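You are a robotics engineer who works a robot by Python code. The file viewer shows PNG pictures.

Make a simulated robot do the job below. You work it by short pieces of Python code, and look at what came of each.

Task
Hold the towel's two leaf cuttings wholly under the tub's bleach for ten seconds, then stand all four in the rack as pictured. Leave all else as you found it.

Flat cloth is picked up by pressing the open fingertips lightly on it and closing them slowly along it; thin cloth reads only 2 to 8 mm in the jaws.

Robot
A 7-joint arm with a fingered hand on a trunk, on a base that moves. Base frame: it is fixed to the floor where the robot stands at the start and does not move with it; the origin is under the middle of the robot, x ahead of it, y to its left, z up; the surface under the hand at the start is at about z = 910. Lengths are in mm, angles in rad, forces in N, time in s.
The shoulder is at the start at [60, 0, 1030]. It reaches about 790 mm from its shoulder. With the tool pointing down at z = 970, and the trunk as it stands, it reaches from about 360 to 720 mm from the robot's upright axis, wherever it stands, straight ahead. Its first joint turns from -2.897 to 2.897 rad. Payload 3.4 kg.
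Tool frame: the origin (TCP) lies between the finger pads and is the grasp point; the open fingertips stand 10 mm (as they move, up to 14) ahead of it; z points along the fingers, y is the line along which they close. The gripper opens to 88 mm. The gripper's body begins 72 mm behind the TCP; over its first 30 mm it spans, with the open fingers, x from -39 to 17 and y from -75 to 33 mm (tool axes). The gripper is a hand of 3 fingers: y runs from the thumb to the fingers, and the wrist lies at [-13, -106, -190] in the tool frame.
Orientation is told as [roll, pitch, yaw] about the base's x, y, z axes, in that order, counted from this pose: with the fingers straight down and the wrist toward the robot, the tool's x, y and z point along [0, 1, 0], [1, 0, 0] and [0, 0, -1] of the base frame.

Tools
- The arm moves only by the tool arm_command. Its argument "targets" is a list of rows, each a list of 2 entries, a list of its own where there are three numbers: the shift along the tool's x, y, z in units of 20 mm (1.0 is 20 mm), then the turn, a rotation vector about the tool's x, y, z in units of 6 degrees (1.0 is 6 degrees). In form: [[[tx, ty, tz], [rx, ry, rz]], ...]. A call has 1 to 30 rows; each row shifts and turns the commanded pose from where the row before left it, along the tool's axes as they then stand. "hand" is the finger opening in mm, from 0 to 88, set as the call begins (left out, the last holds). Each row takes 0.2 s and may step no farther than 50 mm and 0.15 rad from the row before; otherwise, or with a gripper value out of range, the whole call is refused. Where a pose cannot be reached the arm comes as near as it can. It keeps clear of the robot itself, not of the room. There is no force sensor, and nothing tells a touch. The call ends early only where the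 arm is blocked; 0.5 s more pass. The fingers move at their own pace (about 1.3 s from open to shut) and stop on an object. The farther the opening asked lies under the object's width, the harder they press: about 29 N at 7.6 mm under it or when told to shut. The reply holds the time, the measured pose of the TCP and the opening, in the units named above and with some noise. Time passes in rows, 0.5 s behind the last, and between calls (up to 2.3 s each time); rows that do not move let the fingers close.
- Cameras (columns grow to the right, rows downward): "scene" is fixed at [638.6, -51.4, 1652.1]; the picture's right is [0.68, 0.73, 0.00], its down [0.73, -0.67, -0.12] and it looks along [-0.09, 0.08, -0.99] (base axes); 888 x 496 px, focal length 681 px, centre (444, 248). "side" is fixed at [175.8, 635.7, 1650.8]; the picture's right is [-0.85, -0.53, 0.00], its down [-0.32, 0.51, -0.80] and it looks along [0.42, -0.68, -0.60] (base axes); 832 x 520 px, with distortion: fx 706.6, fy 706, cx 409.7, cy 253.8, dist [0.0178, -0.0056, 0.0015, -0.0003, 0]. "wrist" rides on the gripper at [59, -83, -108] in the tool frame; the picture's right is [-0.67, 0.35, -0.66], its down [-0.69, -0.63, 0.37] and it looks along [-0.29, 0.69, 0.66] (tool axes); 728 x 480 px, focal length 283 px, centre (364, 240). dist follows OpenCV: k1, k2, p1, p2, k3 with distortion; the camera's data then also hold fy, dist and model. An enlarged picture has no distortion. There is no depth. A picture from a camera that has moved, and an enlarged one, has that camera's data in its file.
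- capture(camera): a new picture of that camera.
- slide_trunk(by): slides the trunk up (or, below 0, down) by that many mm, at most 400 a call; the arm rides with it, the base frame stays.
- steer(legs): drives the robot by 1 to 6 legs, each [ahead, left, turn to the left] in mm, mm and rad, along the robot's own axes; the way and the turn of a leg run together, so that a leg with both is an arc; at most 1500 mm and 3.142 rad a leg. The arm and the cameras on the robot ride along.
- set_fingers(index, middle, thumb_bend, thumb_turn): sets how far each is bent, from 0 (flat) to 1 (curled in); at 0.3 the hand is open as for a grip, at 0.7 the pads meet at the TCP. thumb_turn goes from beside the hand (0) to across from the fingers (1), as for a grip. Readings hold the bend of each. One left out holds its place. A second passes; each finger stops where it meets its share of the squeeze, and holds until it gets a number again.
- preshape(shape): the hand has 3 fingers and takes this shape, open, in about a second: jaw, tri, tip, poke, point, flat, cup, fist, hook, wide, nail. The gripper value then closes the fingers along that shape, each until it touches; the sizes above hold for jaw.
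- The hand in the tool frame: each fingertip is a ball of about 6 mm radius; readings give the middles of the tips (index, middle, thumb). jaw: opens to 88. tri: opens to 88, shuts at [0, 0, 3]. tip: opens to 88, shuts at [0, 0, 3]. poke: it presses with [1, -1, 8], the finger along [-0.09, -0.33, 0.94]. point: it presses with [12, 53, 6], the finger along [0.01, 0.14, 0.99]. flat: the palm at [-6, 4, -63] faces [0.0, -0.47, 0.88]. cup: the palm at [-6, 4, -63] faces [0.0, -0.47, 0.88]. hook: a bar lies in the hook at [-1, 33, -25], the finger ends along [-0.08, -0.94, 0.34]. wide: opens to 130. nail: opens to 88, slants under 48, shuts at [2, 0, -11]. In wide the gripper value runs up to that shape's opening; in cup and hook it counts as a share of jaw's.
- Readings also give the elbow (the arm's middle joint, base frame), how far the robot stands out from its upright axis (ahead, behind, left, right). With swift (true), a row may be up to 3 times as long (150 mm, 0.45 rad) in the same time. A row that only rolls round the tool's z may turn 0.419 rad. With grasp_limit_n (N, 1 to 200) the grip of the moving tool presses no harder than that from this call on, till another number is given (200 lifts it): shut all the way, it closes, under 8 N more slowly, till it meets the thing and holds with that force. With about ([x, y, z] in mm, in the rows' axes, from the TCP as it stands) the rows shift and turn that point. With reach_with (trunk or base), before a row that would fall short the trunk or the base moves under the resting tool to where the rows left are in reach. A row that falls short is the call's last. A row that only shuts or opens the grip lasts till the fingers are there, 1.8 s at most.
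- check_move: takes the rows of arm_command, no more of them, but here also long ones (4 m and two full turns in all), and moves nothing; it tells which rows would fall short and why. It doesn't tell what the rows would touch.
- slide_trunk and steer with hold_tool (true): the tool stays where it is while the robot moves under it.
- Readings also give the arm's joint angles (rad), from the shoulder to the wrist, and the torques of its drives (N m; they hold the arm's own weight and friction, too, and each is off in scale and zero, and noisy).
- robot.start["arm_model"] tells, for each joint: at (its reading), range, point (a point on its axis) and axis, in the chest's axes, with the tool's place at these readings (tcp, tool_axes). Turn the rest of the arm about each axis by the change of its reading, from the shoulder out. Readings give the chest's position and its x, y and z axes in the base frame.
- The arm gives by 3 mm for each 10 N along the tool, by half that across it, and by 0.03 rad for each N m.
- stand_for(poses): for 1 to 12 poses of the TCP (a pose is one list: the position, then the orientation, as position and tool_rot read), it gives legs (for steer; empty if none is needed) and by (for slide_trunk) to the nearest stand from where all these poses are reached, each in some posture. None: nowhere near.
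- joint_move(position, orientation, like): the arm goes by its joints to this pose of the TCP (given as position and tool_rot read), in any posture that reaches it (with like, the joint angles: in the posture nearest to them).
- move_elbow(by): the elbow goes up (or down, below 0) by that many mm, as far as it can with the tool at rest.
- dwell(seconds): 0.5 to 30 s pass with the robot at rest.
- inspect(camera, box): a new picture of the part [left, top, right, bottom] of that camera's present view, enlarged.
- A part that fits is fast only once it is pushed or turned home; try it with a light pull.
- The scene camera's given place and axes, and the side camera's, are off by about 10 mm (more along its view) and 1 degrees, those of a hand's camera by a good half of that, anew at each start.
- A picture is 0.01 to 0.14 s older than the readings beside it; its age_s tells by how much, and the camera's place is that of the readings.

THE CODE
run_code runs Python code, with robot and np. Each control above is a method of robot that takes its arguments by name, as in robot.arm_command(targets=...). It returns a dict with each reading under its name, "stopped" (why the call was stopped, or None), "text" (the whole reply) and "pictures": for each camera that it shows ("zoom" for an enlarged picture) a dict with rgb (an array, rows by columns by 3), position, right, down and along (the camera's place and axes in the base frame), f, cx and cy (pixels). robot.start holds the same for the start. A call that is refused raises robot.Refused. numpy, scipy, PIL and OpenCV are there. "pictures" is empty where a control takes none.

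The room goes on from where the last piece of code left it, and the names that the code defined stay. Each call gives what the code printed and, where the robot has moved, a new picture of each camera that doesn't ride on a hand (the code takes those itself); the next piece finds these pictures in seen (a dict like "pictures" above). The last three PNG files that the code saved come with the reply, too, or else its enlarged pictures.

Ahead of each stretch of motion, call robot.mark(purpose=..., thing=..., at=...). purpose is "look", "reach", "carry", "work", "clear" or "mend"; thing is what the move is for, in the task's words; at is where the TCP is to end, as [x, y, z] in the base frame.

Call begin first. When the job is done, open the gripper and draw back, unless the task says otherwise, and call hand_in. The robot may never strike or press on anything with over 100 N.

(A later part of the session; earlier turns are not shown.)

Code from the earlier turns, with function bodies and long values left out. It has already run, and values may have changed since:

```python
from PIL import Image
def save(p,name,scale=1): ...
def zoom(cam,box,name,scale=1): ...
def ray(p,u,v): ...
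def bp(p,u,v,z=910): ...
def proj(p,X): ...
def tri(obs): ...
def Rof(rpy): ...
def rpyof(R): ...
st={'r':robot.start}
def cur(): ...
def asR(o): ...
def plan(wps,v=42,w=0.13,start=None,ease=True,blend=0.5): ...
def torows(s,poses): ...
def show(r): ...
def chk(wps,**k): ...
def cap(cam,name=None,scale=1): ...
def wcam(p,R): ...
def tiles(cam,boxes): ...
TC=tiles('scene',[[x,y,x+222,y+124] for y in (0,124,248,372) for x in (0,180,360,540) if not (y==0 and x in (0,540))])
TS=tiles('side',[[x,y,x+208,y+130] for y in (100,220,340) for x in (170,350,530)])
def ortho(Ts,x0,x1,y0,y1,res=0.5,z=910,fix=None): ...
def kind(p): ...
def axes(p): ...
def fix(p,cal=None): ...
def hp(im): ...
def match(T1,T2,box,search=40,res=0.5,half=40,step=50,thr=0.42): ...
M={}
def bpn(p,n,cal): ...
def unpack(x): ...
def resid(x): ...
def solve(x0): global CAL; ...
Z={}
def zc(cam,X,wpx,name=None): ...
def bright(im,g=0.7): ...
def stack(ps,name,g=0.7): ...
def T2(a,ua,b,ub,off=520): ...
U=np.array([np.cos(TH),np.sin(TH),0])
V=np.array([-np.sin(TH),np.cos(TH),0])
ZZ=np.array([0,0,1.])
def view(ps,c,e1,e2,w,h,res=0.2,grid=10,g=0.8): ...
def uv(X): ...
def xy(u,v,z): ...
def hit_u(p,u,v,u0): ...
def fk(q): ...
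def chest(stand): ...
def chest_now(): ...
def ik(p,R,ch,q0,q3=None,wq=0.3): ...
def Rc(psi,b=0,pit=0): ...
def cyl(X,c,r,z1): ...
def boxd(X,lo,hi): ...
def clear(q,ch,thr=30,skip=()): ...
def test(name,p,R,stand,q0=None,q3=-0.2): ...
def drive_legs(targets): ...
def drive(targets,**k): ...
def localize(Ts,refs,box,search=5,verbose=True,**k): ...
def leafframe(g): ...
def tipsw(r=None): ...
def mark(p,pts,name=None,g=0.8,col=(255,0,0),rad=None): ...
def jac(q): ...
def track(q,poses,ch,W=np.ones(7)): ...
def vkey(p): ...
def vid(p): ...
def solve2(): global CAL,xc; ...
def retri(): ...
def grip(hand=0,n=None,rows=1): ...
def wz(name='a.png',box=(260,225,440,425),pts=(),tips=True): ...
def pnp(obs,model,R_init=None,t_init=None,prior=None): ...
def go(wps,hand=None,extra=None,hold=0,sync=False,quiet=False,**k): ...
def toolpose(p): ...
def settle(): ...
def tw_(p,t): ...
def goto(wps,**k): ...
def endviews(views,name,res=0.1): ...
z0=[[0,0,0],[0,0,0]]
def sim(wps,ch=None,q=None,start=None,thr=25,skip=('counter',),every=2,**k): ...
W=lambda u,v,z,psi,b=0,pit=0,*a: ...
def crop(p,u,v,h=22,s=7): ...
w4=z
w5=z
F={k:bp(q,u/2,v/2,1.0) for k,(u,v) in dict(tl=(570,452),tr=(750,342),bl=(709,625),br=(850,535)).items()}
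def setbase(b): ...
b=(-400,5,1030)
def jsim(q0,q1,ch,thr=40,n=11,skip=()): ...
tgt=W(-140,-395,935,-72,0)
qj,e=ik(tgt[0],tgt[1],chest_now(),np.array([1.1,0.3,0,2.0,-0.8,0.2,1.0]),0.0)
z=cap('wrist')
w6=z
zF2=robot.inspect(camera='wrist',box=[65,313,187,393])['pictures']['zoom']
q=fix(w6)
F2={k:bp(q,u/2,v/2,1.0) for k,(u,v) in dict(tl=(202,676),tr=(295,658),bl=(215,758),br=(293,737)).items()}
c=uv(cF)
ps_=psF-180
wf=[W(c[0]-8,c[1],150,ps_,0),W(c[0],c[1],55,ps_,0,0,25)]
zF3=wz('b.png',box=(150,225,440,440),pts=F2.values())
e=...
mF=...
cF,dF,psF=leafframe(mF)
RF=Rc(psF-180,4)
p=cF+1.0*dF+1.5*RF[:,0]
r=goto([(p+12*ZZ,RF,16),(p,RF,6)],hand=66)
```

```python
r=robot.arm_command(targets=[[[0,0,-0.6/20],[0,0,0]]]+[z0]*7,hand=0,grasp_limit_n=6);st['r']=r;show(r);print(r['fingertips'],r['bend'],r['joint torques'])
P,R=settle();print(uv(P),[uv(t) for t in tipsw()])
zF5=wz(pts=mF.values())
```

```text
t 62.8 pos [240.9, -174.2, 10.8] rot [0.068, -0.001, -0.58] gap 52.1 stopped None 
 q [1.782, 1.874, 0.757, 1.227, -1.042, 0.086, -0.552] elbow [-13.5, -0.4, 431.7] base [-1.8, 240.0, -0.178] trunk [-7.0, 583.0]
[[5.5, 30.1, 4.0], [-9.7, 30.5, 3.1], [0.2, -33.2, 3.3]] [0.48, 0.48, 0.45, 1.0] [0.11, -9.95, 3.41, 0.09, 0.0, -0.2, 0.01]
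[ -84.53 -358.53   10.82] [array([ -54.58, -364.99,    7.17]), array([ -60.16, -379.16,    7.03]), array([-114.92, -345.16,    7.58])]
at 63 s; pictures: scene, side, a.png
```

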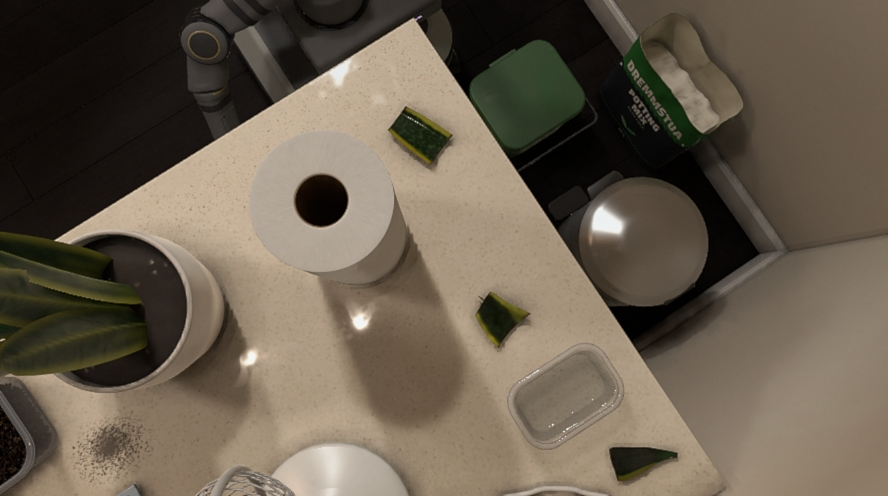

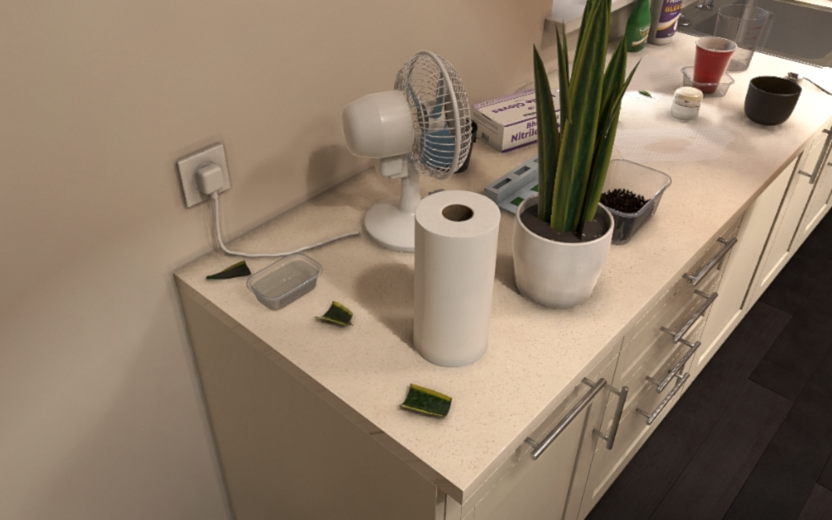

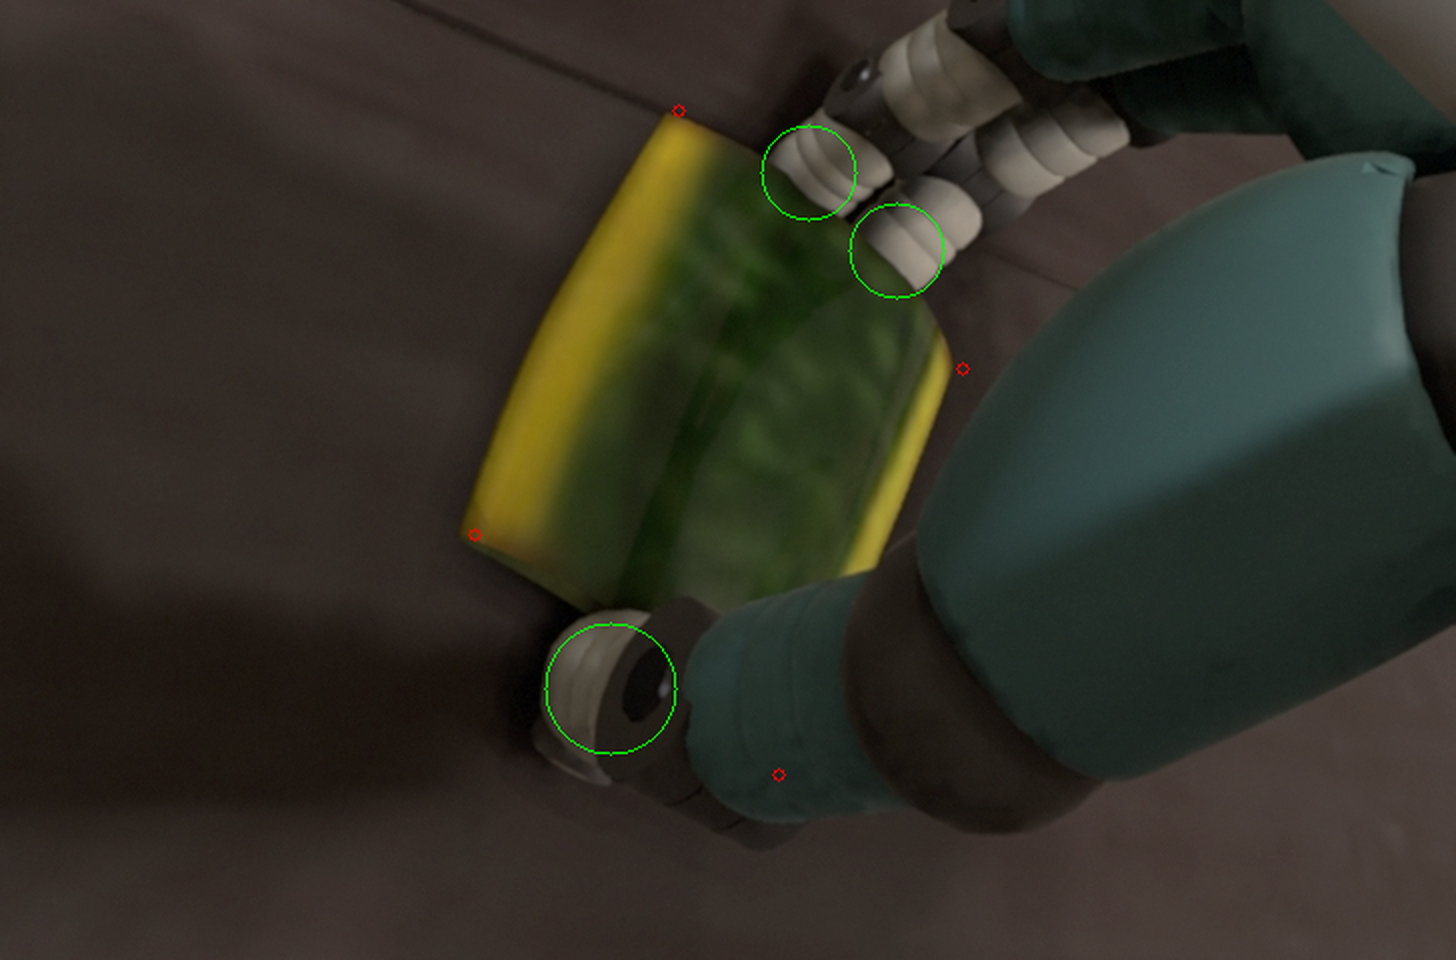

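```python
robot.mark(purpose='mend',thing='fallen square leaf cutting',at=xy(-120,-330,430).tolist())
c=uv(P);wl=[(P+20*ZZ,R,8),W(c[0]-5,c[1],120,-25,4,0,35),W(-115,-345,430,-45,6)]
sim(wl,skip=(),every=0,thr=45)
r=goto(wl[:2]);print(r['fingertips']);zF6=wz()
```

```text
rows 14 maxerr 0.0 max dq [0.17 0.16 0.19 0.12 0.08 0.1  0.08] worst {} end [2.39, 0.45, 1.36, 2.14, -0.39, 0.33, -0.04]
t 64.8 stopped None gap 52.1 q [1.714, 1.363, 0.579, 1.662, -0.838, -0.068, -0.339] 
 uv [ -90.39 -356.79  119.36] err [-0.86  1.74 -0.64] rot err [0.03 0.19 0.01] elbow [-357. -252.  563.] 
 tips [[-60.7, -364.3, 115.7], [-66.8, -378.2, 115.5], [-120.3, -342.4, 116.2]] tq [0.52, -10.89, 3.77, -1.2, -0.11, -0.33, 0.0]
[[5.5, 30.1, 4.0], [-9.7, 30.5, 3.1], [0.2, -33.2, 3.3]]
at 65 s; pictures: scene, side, a.png
```

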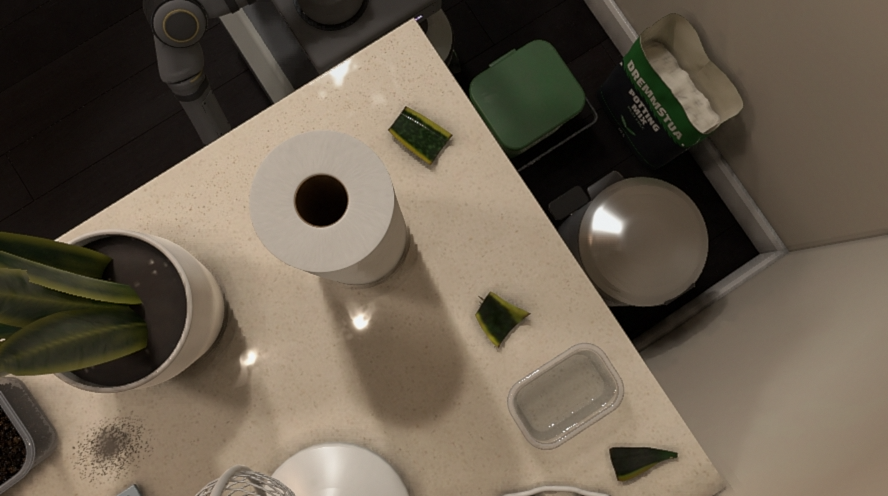

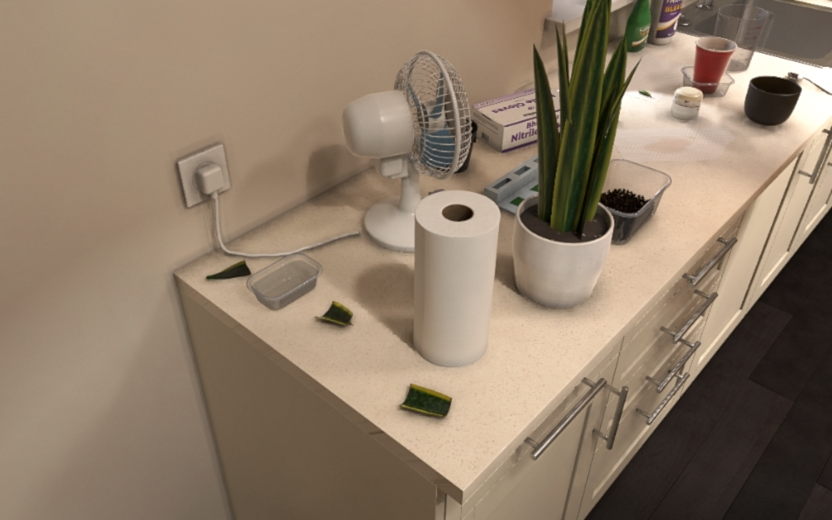

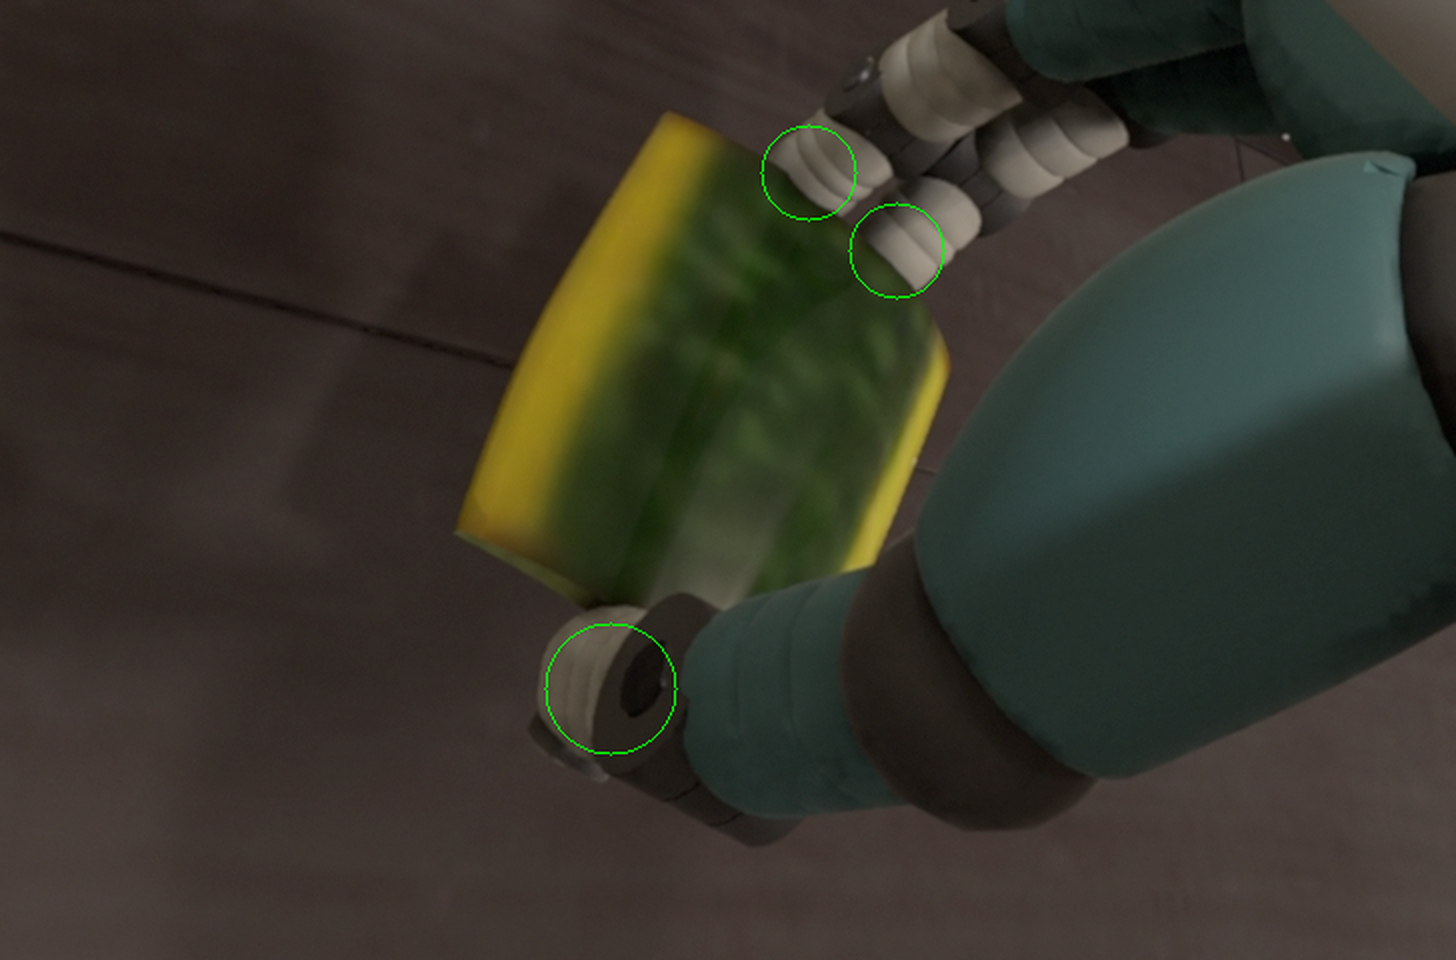

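```python
P,R=settle();b=(-398.6,5.7,1100);setbase(b)
wu=[W(-115,-370,830,-55,6),W(-110,-350,975,-80,8),W(-40,-200,1000,-92,10),W(60,-20,995,-92,12),W(250,40,985,-91,14)]
q1,e1=sim(wu,ch=chest(b),start=(P+565*ZZ,R),skip=(),every=2,thr=35)
b0=np.array(b);b1=np.array([-335,-112,1100]);b2=np.array([-231,-112,1100])
for bb in (b0*0.5+b1*0.5,b1,b2): setbase(bb);print(clear(q1,chest(bb),50))
print(uv(e1[0]+xy(*b2)-xy(*b0)))
q2,e2=sim([W(437,-96,965,-91,14),W(437,-96,926,-91,14)],ch=chest(b2),q=q1,start=(e1[0]+xy(*b2)-xy(*b0),e1[1]),every=1)
```

```text
0 [1.68, 1.26, 0.53, 1.75, -0.75, -0.13, -0.29] e0 [-348. -252. 1153.] [-199. -331.  890.] {}
2 [1.58, 0.93, 0.43, 1.97, -0.45, -0.23, -0.16] e0 [-326. -222. 1231.] [-203. -314.  958.] {}
4 [1.48, 0.62, 0.36, 2.13, -0.18, -0.19, -0.04] e0 [-310. -171. 1293.] [-200. -297. 1029.] {}
6 [1.04, 0.29, -0.02, 2.23, 0.2, -0.03, 0.03] e0 [-284.  -87. 1340.] [-181. -269. 1108.] {}
8 [-0.38, 0.24, -1.34, 2.28, 0.09, 0.17, 0.52] e0 [-260.    1. 1351.] [-153. -226. 1165.] {}
10 [-1.01, 0.48, -1.73, 2.36, 0.17, 0.32, 0.83] e0 [-248.   84. 1334.] [-112. -149. 1176.] {}
12 [-1.25, 0.7, -1.74, 2.34, 0.3, 0.53, 1.05] e0 [-254.  151. 1302.] [ -72.  -74. 1184.] {}
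14 [-1.36, 0.84, -1.65, 2.24, 0.37, 0.69, 1.23] e0 [-265.  187. 1275.] [ -35.   -3. 1181.] {}
16 [-1.4, 0.96, -1.56, 2.06, 0.42, 0.86, 1.4] e0 [-268.  210. 1250.] [   2.   68. 1179.] {}
18 [-1.21, 1.05, -1.42, 1.74, 0.45, 0.98, 1.49] e0 [-226.  207. 1225.] [  65.  105. 1175.] {}
20 [-0.94, 1.17, -1.31, 1.3, 0.48, 1.14, 1.58] e0 [-168.  183. 1193.] [ 139.  129. 1170.] {}
22 [-0.67, 1.3, -1.26, 0.79, 0.51, 1.33, 1.69] e0 [-119.  137. 1159.] [ 194.  147. 1166.] {}
rows 23 maxerr 0.0 max dq [0.77 0.17 0.75 0.31 0.21 0.13 0.33] worst {} end [-0.67, 1.3, -1.26, 0.79, 0.51, 1.33, 1.69]
({}, array([ -87.,   79., 1159.]), array([ 226.,   88., 1166.]))
({}, array([ -55.,   20., 1159.]), array([ 257.,   29., 1166.]))
({}, array([  49.,   20., 1159.]), array([ 361.,   29., 1166.]))
[417.6 -77.7 985. ]
0 [-0.6, 1.34, -1.25, 0.7, 0.52, 1.33, 1.7] e0 [  59.    6. 1150.] [ 371.   20. 1155.] {}
1 [-0.53, 1.41, -1.23, 0.62, 0.53, 1.31, 1.74] e0 [  69.   -8. 1131.] [ 381.   11. 1125.] {'tub': (9, 'hand10')}
2 [-0.54, 1.44, -1.22, 0.63, 0.54, 1.29, 1.75] e0 [  69.   -7. 1123.] [ 381.   11. 1107.] {'tub': (-8, 'hand10')}
rows 3 maxerr 0.0 max dq [0.07 0.07 0.02 0.08 0.01 0.03 0.04] worst {'tub': (-8, 'hand10', 2)} end [-0.54, 1.44, -1.22, 0.63, 0.54, 1.29, 1.75]
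at 65 s; pictures: none, as the robot has not moved
```

```python
robot.mark(purpose='carry',thing='square leaf cutting',at=xy(437,-96,926).tolist())
r=robot.slide_trunk(by=400);st['r']=r;assert not r['stopped'] and r['finger_gap']>48
r=robot.slide_trunk(by=165);st['r']=r;show(r);assert not r['stopped'] and r['finger_gap']>48
settle();setbase(b)
wu=[W(-115,-375,830,-55,6),W(-105,-365,950,-75,8),W(-20,-220,960,-88,10),W(70,-40,965,-92,12),W(250,30,980,-91,14)]
sim(wu,skip=(),every=0,thr=35)
r=goto(wu);print(r['fingertips']);zF7=wz()
```

```text
t 73.5 pos [233.5, -172.7, 682.7] rot [0.067, 0.004, -0.618] gap 50.9 stopped None 
 q [1.728, 1.363, 0.593, 1.667, -0.757, -0.058, -0.429] elbow [-11.3, -19.1, 1120.8] base [-1.8, 240.0, -0.178] trunk [-572.0, 18.0]
rows 22 maxerr 0.0 max dq [0.62 0.17 0.58 0.3  0.17 0.12 0.27] worst {} end [-0.66, 1.31, -1.27, 0.81, 0.52, 1.3, 1.67]
t 79.5 stopped None gap 50.9 q [-0.62, 1.201, -1.038, 0.826, 0.267, 1.26, 1.749] 
 uv [250.75  28.54 983.84] err [ 0.75 -1.46  3.84] rot err [-0.21 -0.42 -0.25] elbow [-119.  126. 1177.] 
 tips [[256.4, -1.7, 981.4], [241.5, -1.8, 978.5], [252.6, 61.9, 981.1]] tq [-0.2, -13.75, -4.0, -2.61, -0.5, -0.22, -0.04]
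[[5.5, 30.1, 4.0], [-9.7, 30.5, 3.1], [0.4, -33.4, 2.9]]
at 79 s; pictures: scene, side, a.png
```

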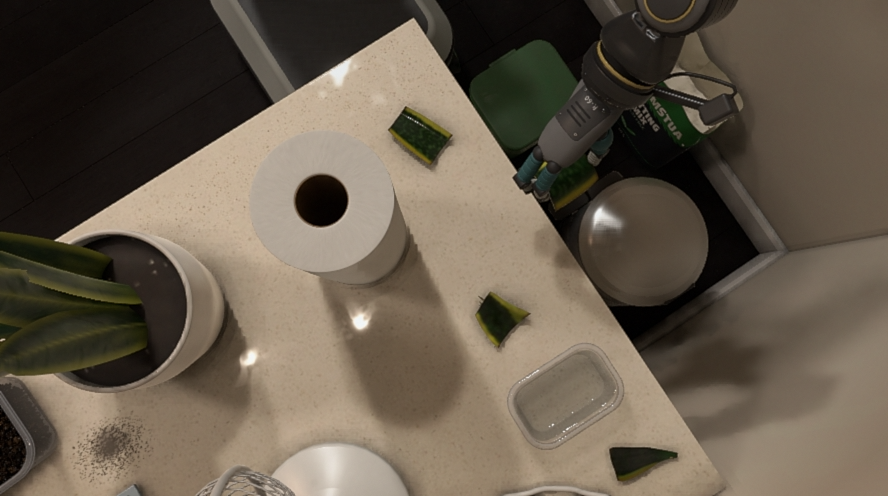

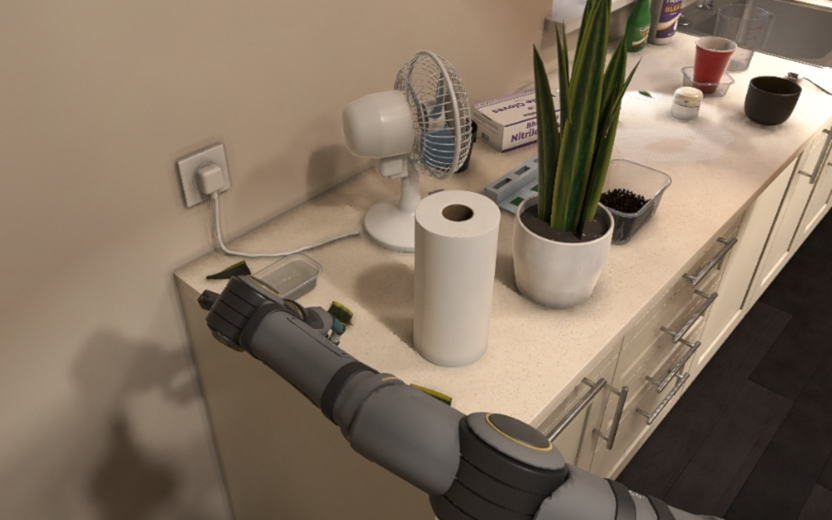

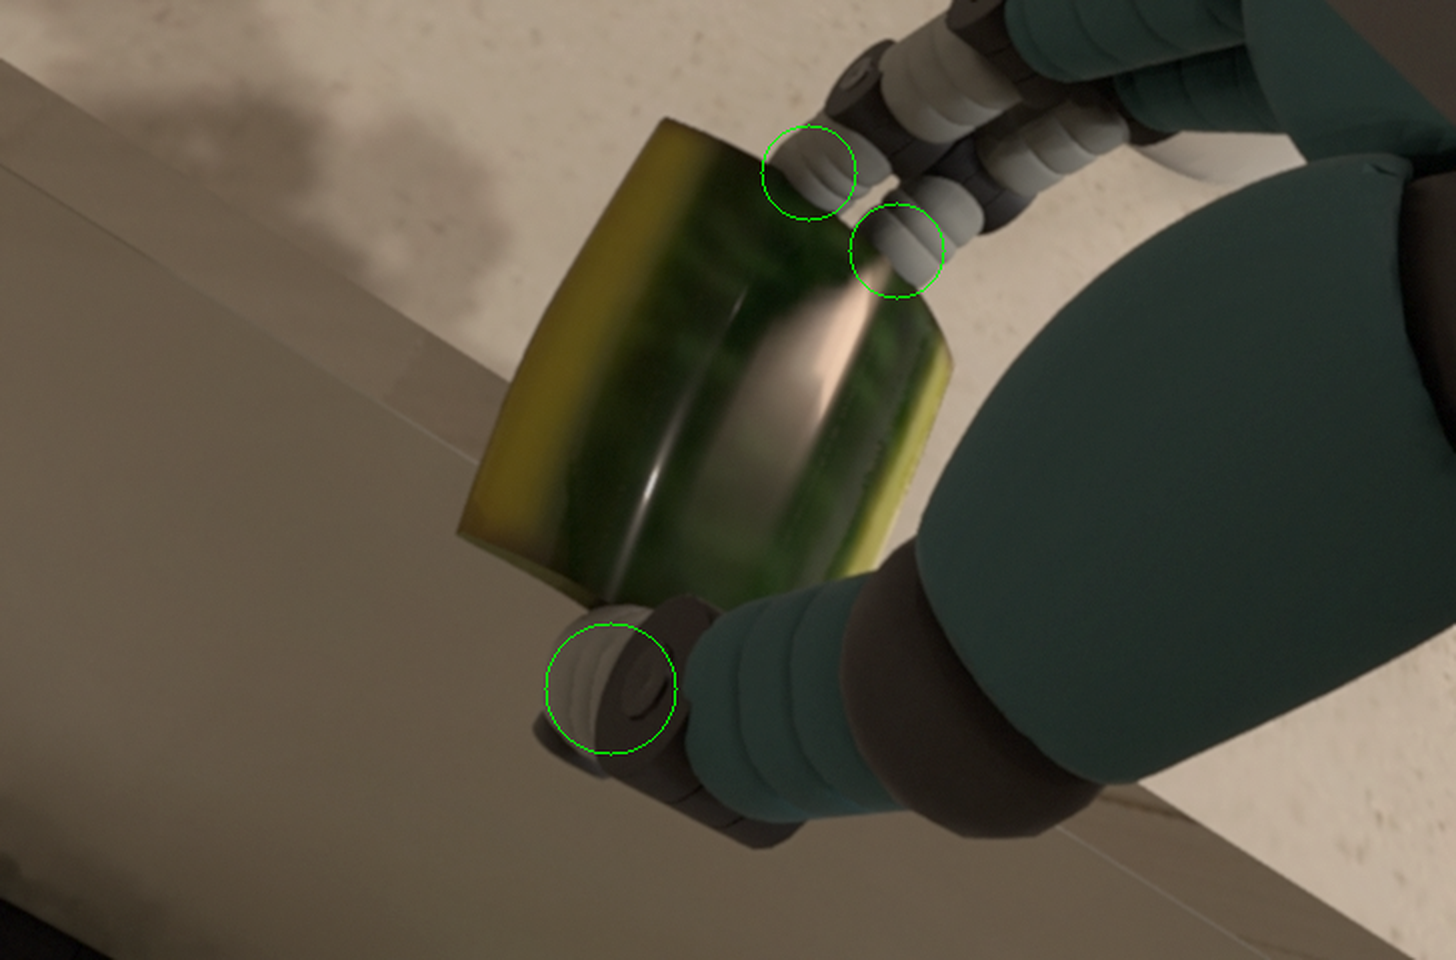

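```python
r=drive([(-330,-116,0),(-234,-116,0)]);print(r['text']);P,R=settle();print(uv(P))
zF8=wz(box=(150,200,450,440))
tubc=np.array([800.8,-9.2,944])
z=zc('scene',tubc,260,'T3');stack([z,zc('side',tubc,200,'T3s')],'b.png')
```

```text
[[68.434, -121.651, -0.002], [96.0, -0.0, 0.0]]
t 81.8 pos [777.4, -4.4, 983.8] rot [0.25, -0.005, -1.775] gap 50.9 stopped None 
 q [-0.62, 1.201, -1.038, 0.824, 0.267, 1.262, 1.749] elbow [431.4, 161.7, 1177.9] base [137.4, 96.2, -0.184] trunk [-572.0, 18.0]
base uv [-235.87 -111.      0.  ] dh -0.0042 [695.0, 270.0, 277.0, 268.0]
t: 81.8
position: [777.4, -4.4, 983.8]
tool_rot: [0.25, -0.005, -1.775]
finger_gap: 50.9
shape: jaw
bend: [0.48, 0.48, 0.46, 1.0]
fingertips: [[5.5, 30.1, 4.0], [-9.7, 30.5, 3.1], [0.4, -33.4, 2.9]]
joint angles: [-0.62, 1.201, -1.038, 0.824, 0.267, 1.262, 1.749]
joint torques: [0.08, -13.23, -3.95, -2.85, -0.47, -0.16, -0.02]
elbow: [431.4, 161.7, 1177.9]
trunk travel left (down, up): [-572.0, 18.0]
robot x, y, heading: [137.4, 96.2, -0.184]
stands out: [695.0, 270.0, 277.0, 268.0]
chest position: [135.8, 96.7, 1097.4]
chest axes: [[0.9833, -0.1822, -0.0004], [0.1822, 0.9833, -0.0009], [0.0006, 0.0008, 1.0]]
[412.81 -93.81 984.2 ]
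at 82 s; pictures: scene, side, a.png, b.png
```

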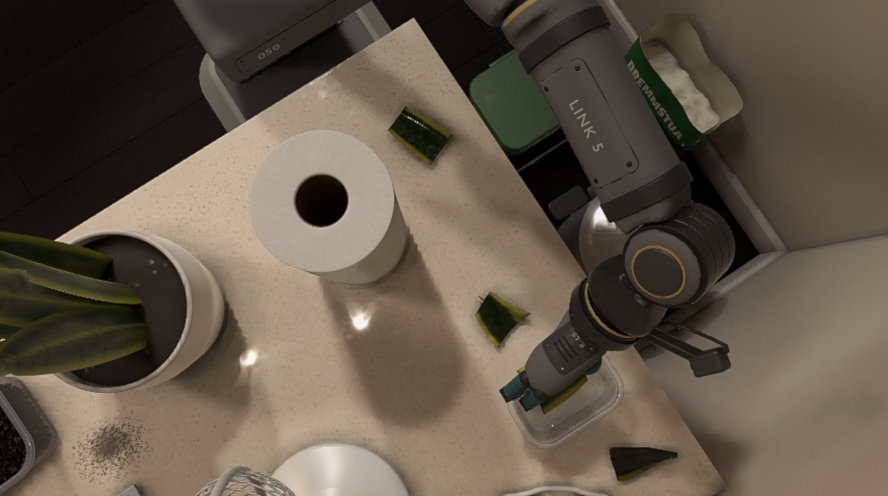

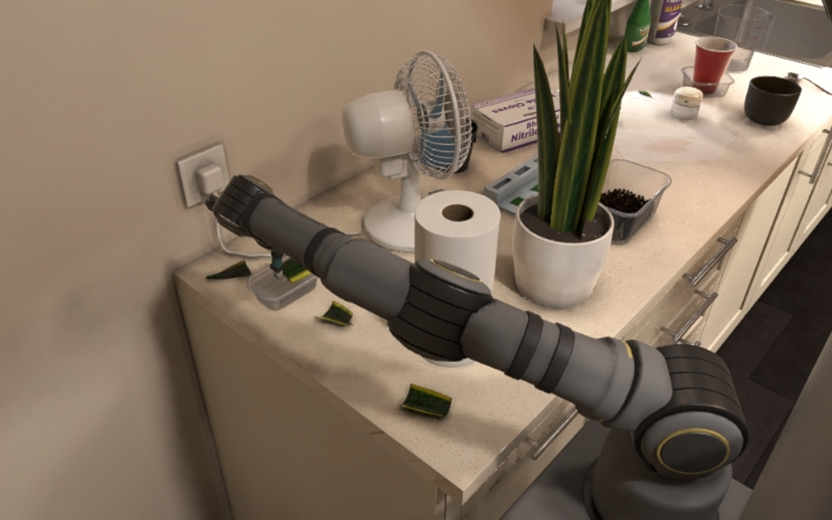

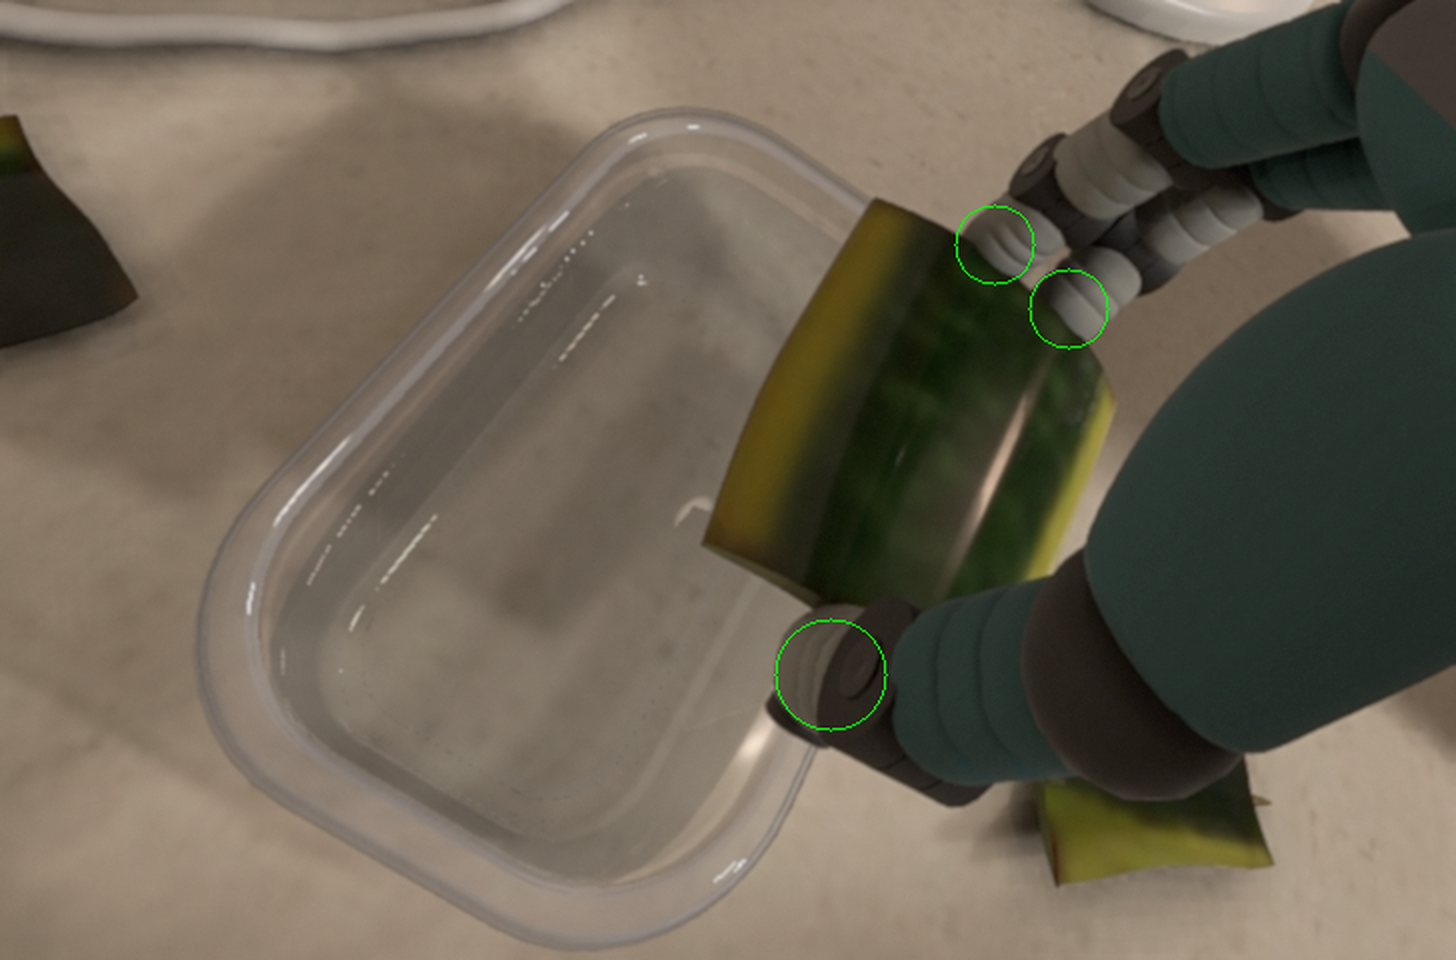

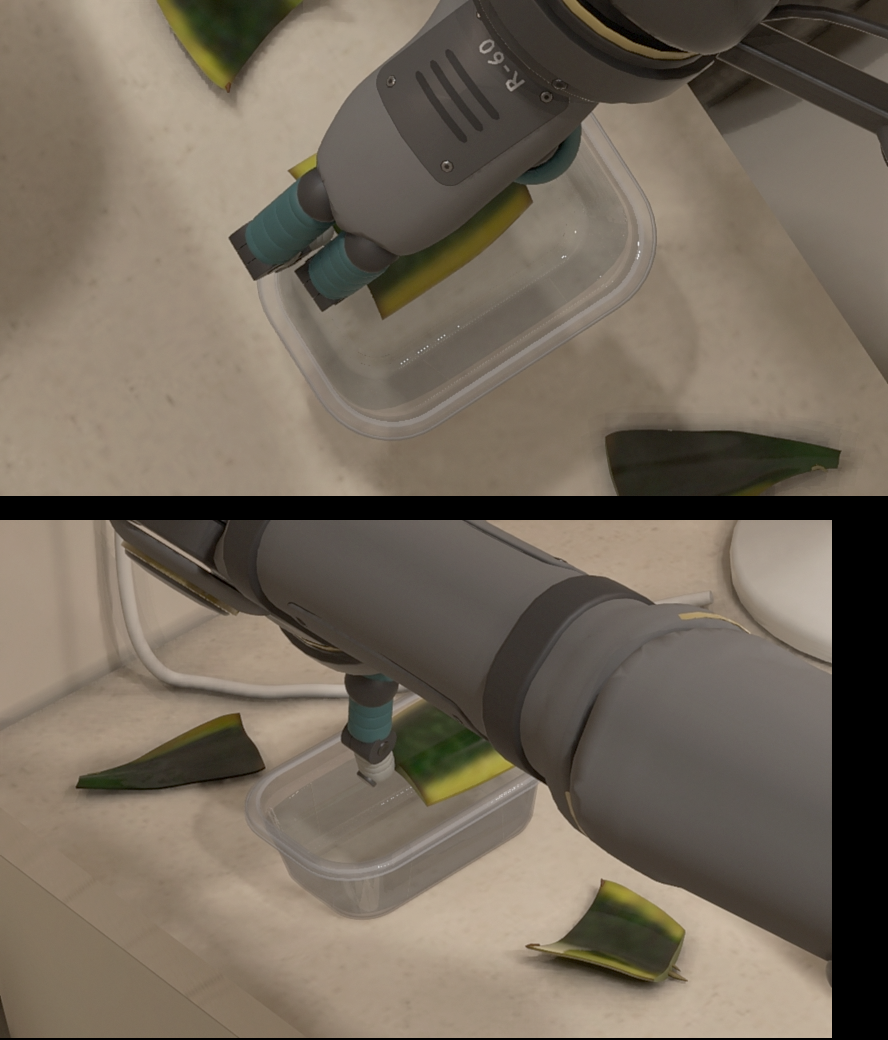

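```python
TW4=tiles('wrist',[[x,y,x+243,y+160] for y in (0,160,320) for x in (0,243)])
bx=(550,1010,-300,160)
for n,a in dict(c4=TC,s4=TS).items():
    M[n]=match(a,TW4,bx,search=8);o=M[n]['raw'];print(n,len(o),np.median(o[:,2:4]-o[:,:2],0),np.std(o[:,2:4]-o[:,:2],0))
M['c5']=match(TC,[w5],(300,600,-350,170),search=6);M['c44']=match(TC,[w4],(350,800,-300,170),search=6);M['s44']=match(TS,[w4],(350,800,-300,170),search=6)
print([len(M[k]['raw']) for k in ('c5','c44','s44')])
solve2();retri()
mH=pnp([(zF8,'tl',877/2,198/2),(zF8,'tr',1116/2,404/2),(zF8,'bl',703/2,543/2),(Z['T3'],'tl',382,319),(Z['T3'],'bl',532,203),(Z['T3'],'tr',289,170),(Z['T3s'],'br',427,286)],mF,R_init=R@RF.T,t_init=P)
for k in mH: print(k,uv(mH[k]),R.T@(mH[k]-P))
ims=[]
for zz in (944,936.3):
    ims.append(np.hstack([view([p],xy(436,-96,zz),-V,U,130,90,0.27) for p in (Z['Tc2'],Z['Ts'],zF8)]))
Image.fromarray(np.vstack(ims)).save('a.png')
```

```text
c4 18 [1.56 3.54] [2.26 1.26]
s4 57 [1.02 4.17] [1.88 2.2 ]
[20, 58, 73]
[1.78, 1.18, -0.57, -1.47, 1.22, 0.81, -0.39, -0.45, 0.39, -0.13, 0.21, -0.51, -0.11, -1.31, 0.45, 0.81, 0.22, -0.98, -0.03] 909.8997510434256
[[ 0.4 -0.4 -0.3 -0.3 -0.3 -0.2]
 [-0.3  0.4  0.6  0.3  0.6  0.4]
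 [-0.1 -0.5  0.1 -0.1  0.2 -0.3]
 [ 0.6  0.3 -0.4  0.4 -0.2  0.6]
 [-0.6 -0.9  0.6 -0.7  0.3 -0.4]
 [-0.3 -0.2 -0.1 -0.1  0.2 -0.1]
 [ 0.8  0.4  0.2 -0.4 -0.4  0.1]]
[[-0.8, -0.6], [0.3, -0.8], [-1.3, 1.7], [-0.6, 2.2], [-0.6, -0.8]]
pnp res mm [-0.46, -0.15, 0.18, -0.26, 0.37, -0.27, -0.13, 0.24, 0.02, -0.55, -0.6, -0.16, -0.99, 0.32] x [-0.32, -1.05, -11.1, 0.2, 1.36, -0.06]
tl [ 436.85 -123.32  976.28] [21.94 28.94 13.87]
tr [ 387.23 -122.11  969.69] [-27.77  28.82   7.98]
bl [432.84 -67.88 975.81] [ 16.79 -26.39  12.86]
br [393.78 -66.26 970.62] [-22.36 -27.16   8.21]
at 82 s; pictures: a.png
```

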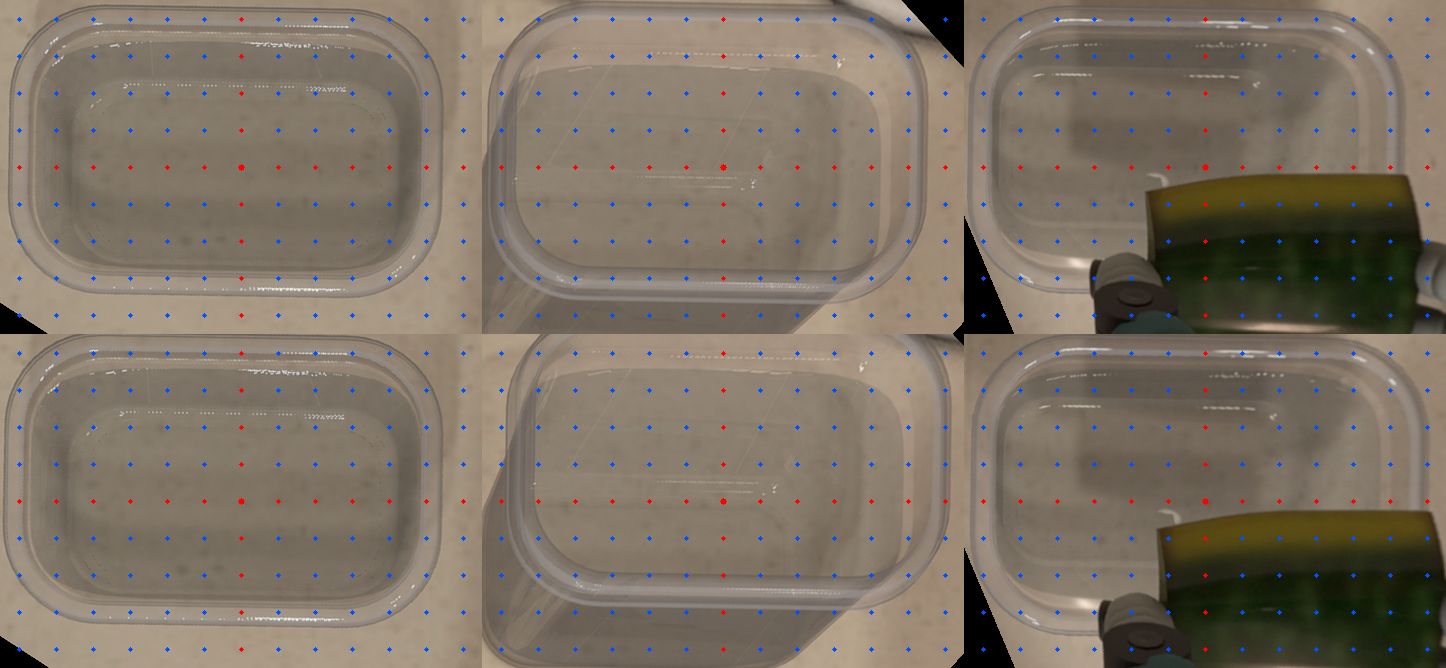

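```python
TUB=np.array([440.5,-91.5]);LIQ=936.3
def inhand(m,P,R): return {k:R.T@(X-P) for k,X in m.items()}
def cloud(h,sign,depth=10.,n=9):
    """points of a dished leaf from its corners; sign=+1: the belly lies along +normal(tl,tr,bl)"""
    nrm=np.cross(h['tr']-h['tl'],(h['bl']+h['br']-h['tl']-h['tr']));nrm/=np.linalg.norm(nrm)
    if nrm[2]*sign<0: nrm=-nrm
    out=[]
    for s in np.linspace(0,1,5):
        a=h['tl']*(1-s)+h['bl']*s;b_=h['tr']*(1-s)+h['br']*s;mid=(a+b_)/2;bul=1+0.07*4*s*(1-s)
        for t in np.linspace(-1,1,n):
            out.append(mid+(a-mid)*t*bul+nrm*depth*min(1,(1-abs(t))/0.58)**0.8)
    return np.array(out)
def tubcheck(pts_t,p,R,rad=0):
    X=np.array([uv(p+R@x) for x in pts_t]);a=np.radians(-0.8);d=X[:,:2]-TUB;du=d[:,0]*np.cos(a)+d[:,1]*np.sin(a);dv=-d[:,0]*np.sin(a)+d[:,1]*np.cos(a)
    hw=np.interp(X[:,2],[913,936,944],[26,31,33]);hl=np.interp(X[:,2],[913,936,944],[45.5,51.5,52.5])
    print('z %.1f..%.1f'%(X[:,2].min()-rad,X[:,2].max()+rad),'near %.1f far %.1f right %.1f left %.1f'%((hw+du).min()-rad,(hw-du).min()-rad,(hl+dv).min()-rad,(hl-dv).min()-rad))
hD=inhand(mH,P,R);cl=cloud(hD,-1)
setbase((-236,-111,1097))
for bb in (15,17):
    pd_=xy(441.5,-91,931.3);Rd=Rc(-90.3,bb);tubcheck(cl,pd_,Rd);tubcheck(np.array(st['r']['fingertips']),pd_,Rd,6.5)
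    wd=[(pd_+36*ZZ,Rd,20),(pd_,Rd,8)];sim(wd,every=0,skip=('counter','tub'));chk(wd)
```

```text
z 916.4..931.0 near 3.2 far 2.3 right 17.9 left 19.2
z 919.3..935.4 near 15.0 far 15.3 right 12.3 left 9.1
rows 8 maxerr 0.0 max dq [0.1  0.08 0.02 0.2  0.01 0.06 0.03] worst {} end [-0.43, 1.41, -1.0, 0.45, 0.3, 1.33, 1.83]
8 every row is in reach
fingertips at the last pose, as now bent (base frame): [[806.0, -37.0, 929.0], [792.0, -35.0, 926.0], [813.0, 26.0, 929.0]]
z 915.5..931.1 near 3.6 far 2.2 right 17.6 left 19.0
z 919.0..935.6 near 15.1 far 15.3 right 12.2 left 9.2
rows 8 maxerr 0.0 max dq [0.06 0.06 0.01 0.13 0.01 0.02 0.03] worst {} end [-0.5, 1.37, -1.01, 0.6, 0.3, 1.23, 1.84]
8 every row is in reach
fingertips at the last pose, as now bent (base frame): [[806.0, -37.0, 929.0], [793.0, -35.0, 926.0], [813.0, 26.0, 929.0]]
at 82 s; pictures: scene, side
```

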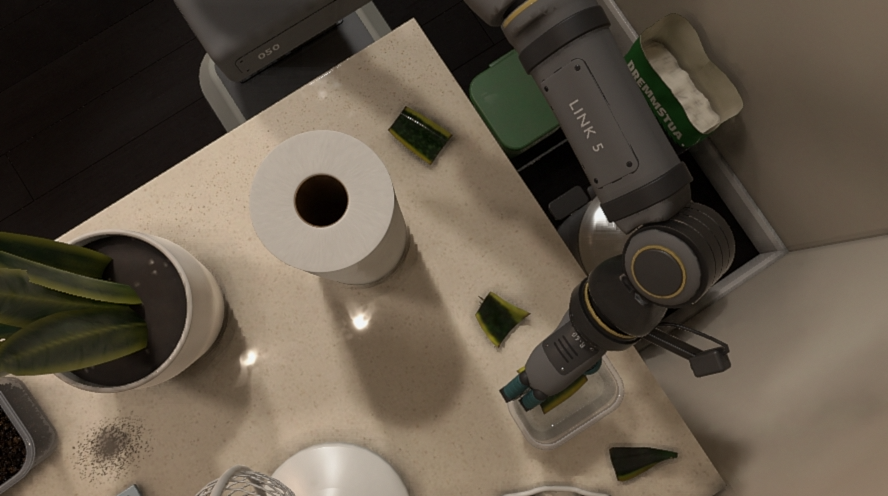

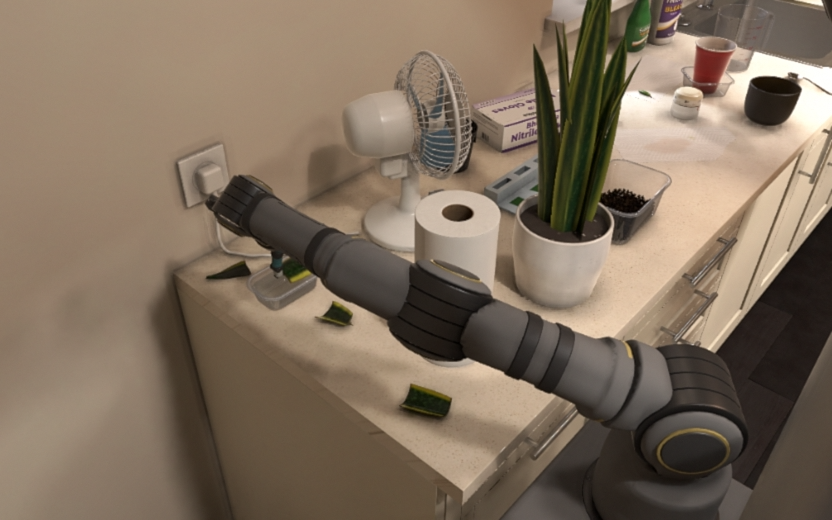

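```python
pd_=xy(441.0,-91,931.5);Rd=Rc(-90.3,16)
robot.mark(purpose='work',thing='square leaf cutting in the bleach',at=pd_.tolist())
r=goto([(pd_+36*ZZ,Rd,18),(pd_+22*ZZ,Rd,9)])
r=goto([(pd_,Rd,7)]);t_in=r['t']
P,R=cur();tubcheck(cl,P,R)
zF9=wz(box=(150,200,450,440))
stack([zc('scene',tubc,200,'T4'),zc('side',tubc,130,'T4s')],'b.png')
```

```text
t 83.4 stopped None gap 50.9 q [-0.463, 1.356, -1.0, 0.515, 0.29, 1.316, 1.817] 
 uv [440.86 -90.47 954.02] err [-0.14  0.53  0.52] rot err [0.02 0.1  0.06] elbow [  65.  -23. 1140.] 
 tips [[447.1, -120.6, 951.7], [432.3, -120.9, 948.4], [442.2, -57.1, 951.3]] tq [0.58, -14.81, -2.9, -2.89, -0.49, -0.06, -0.03]
t 84.8 stopped None gap 50.9 q [-0.475, 1.384, -0.991, 0.546, 0.288, 1.271, 1.836] 
 uv [440.96 -92.13 930.91] err [-0.04 -1.13 -0.59] rot err [-0.06  0.08  0.03] elbow [  68.  -20. 1131.] 
 tips [[447.2, -122.3, 928.6], [432.3, -122.6, 925.3], [442.3, -58.7, 928.2]] tq [-0.13, -14.51, -3.13, -2.26, -0.48, -0.14, 0.0]
z 915.7..930.7 near 2.8 far 2.7 right 16.5 left 20.2
at 85 s; pictures: scene, side, a.png, b.png
```

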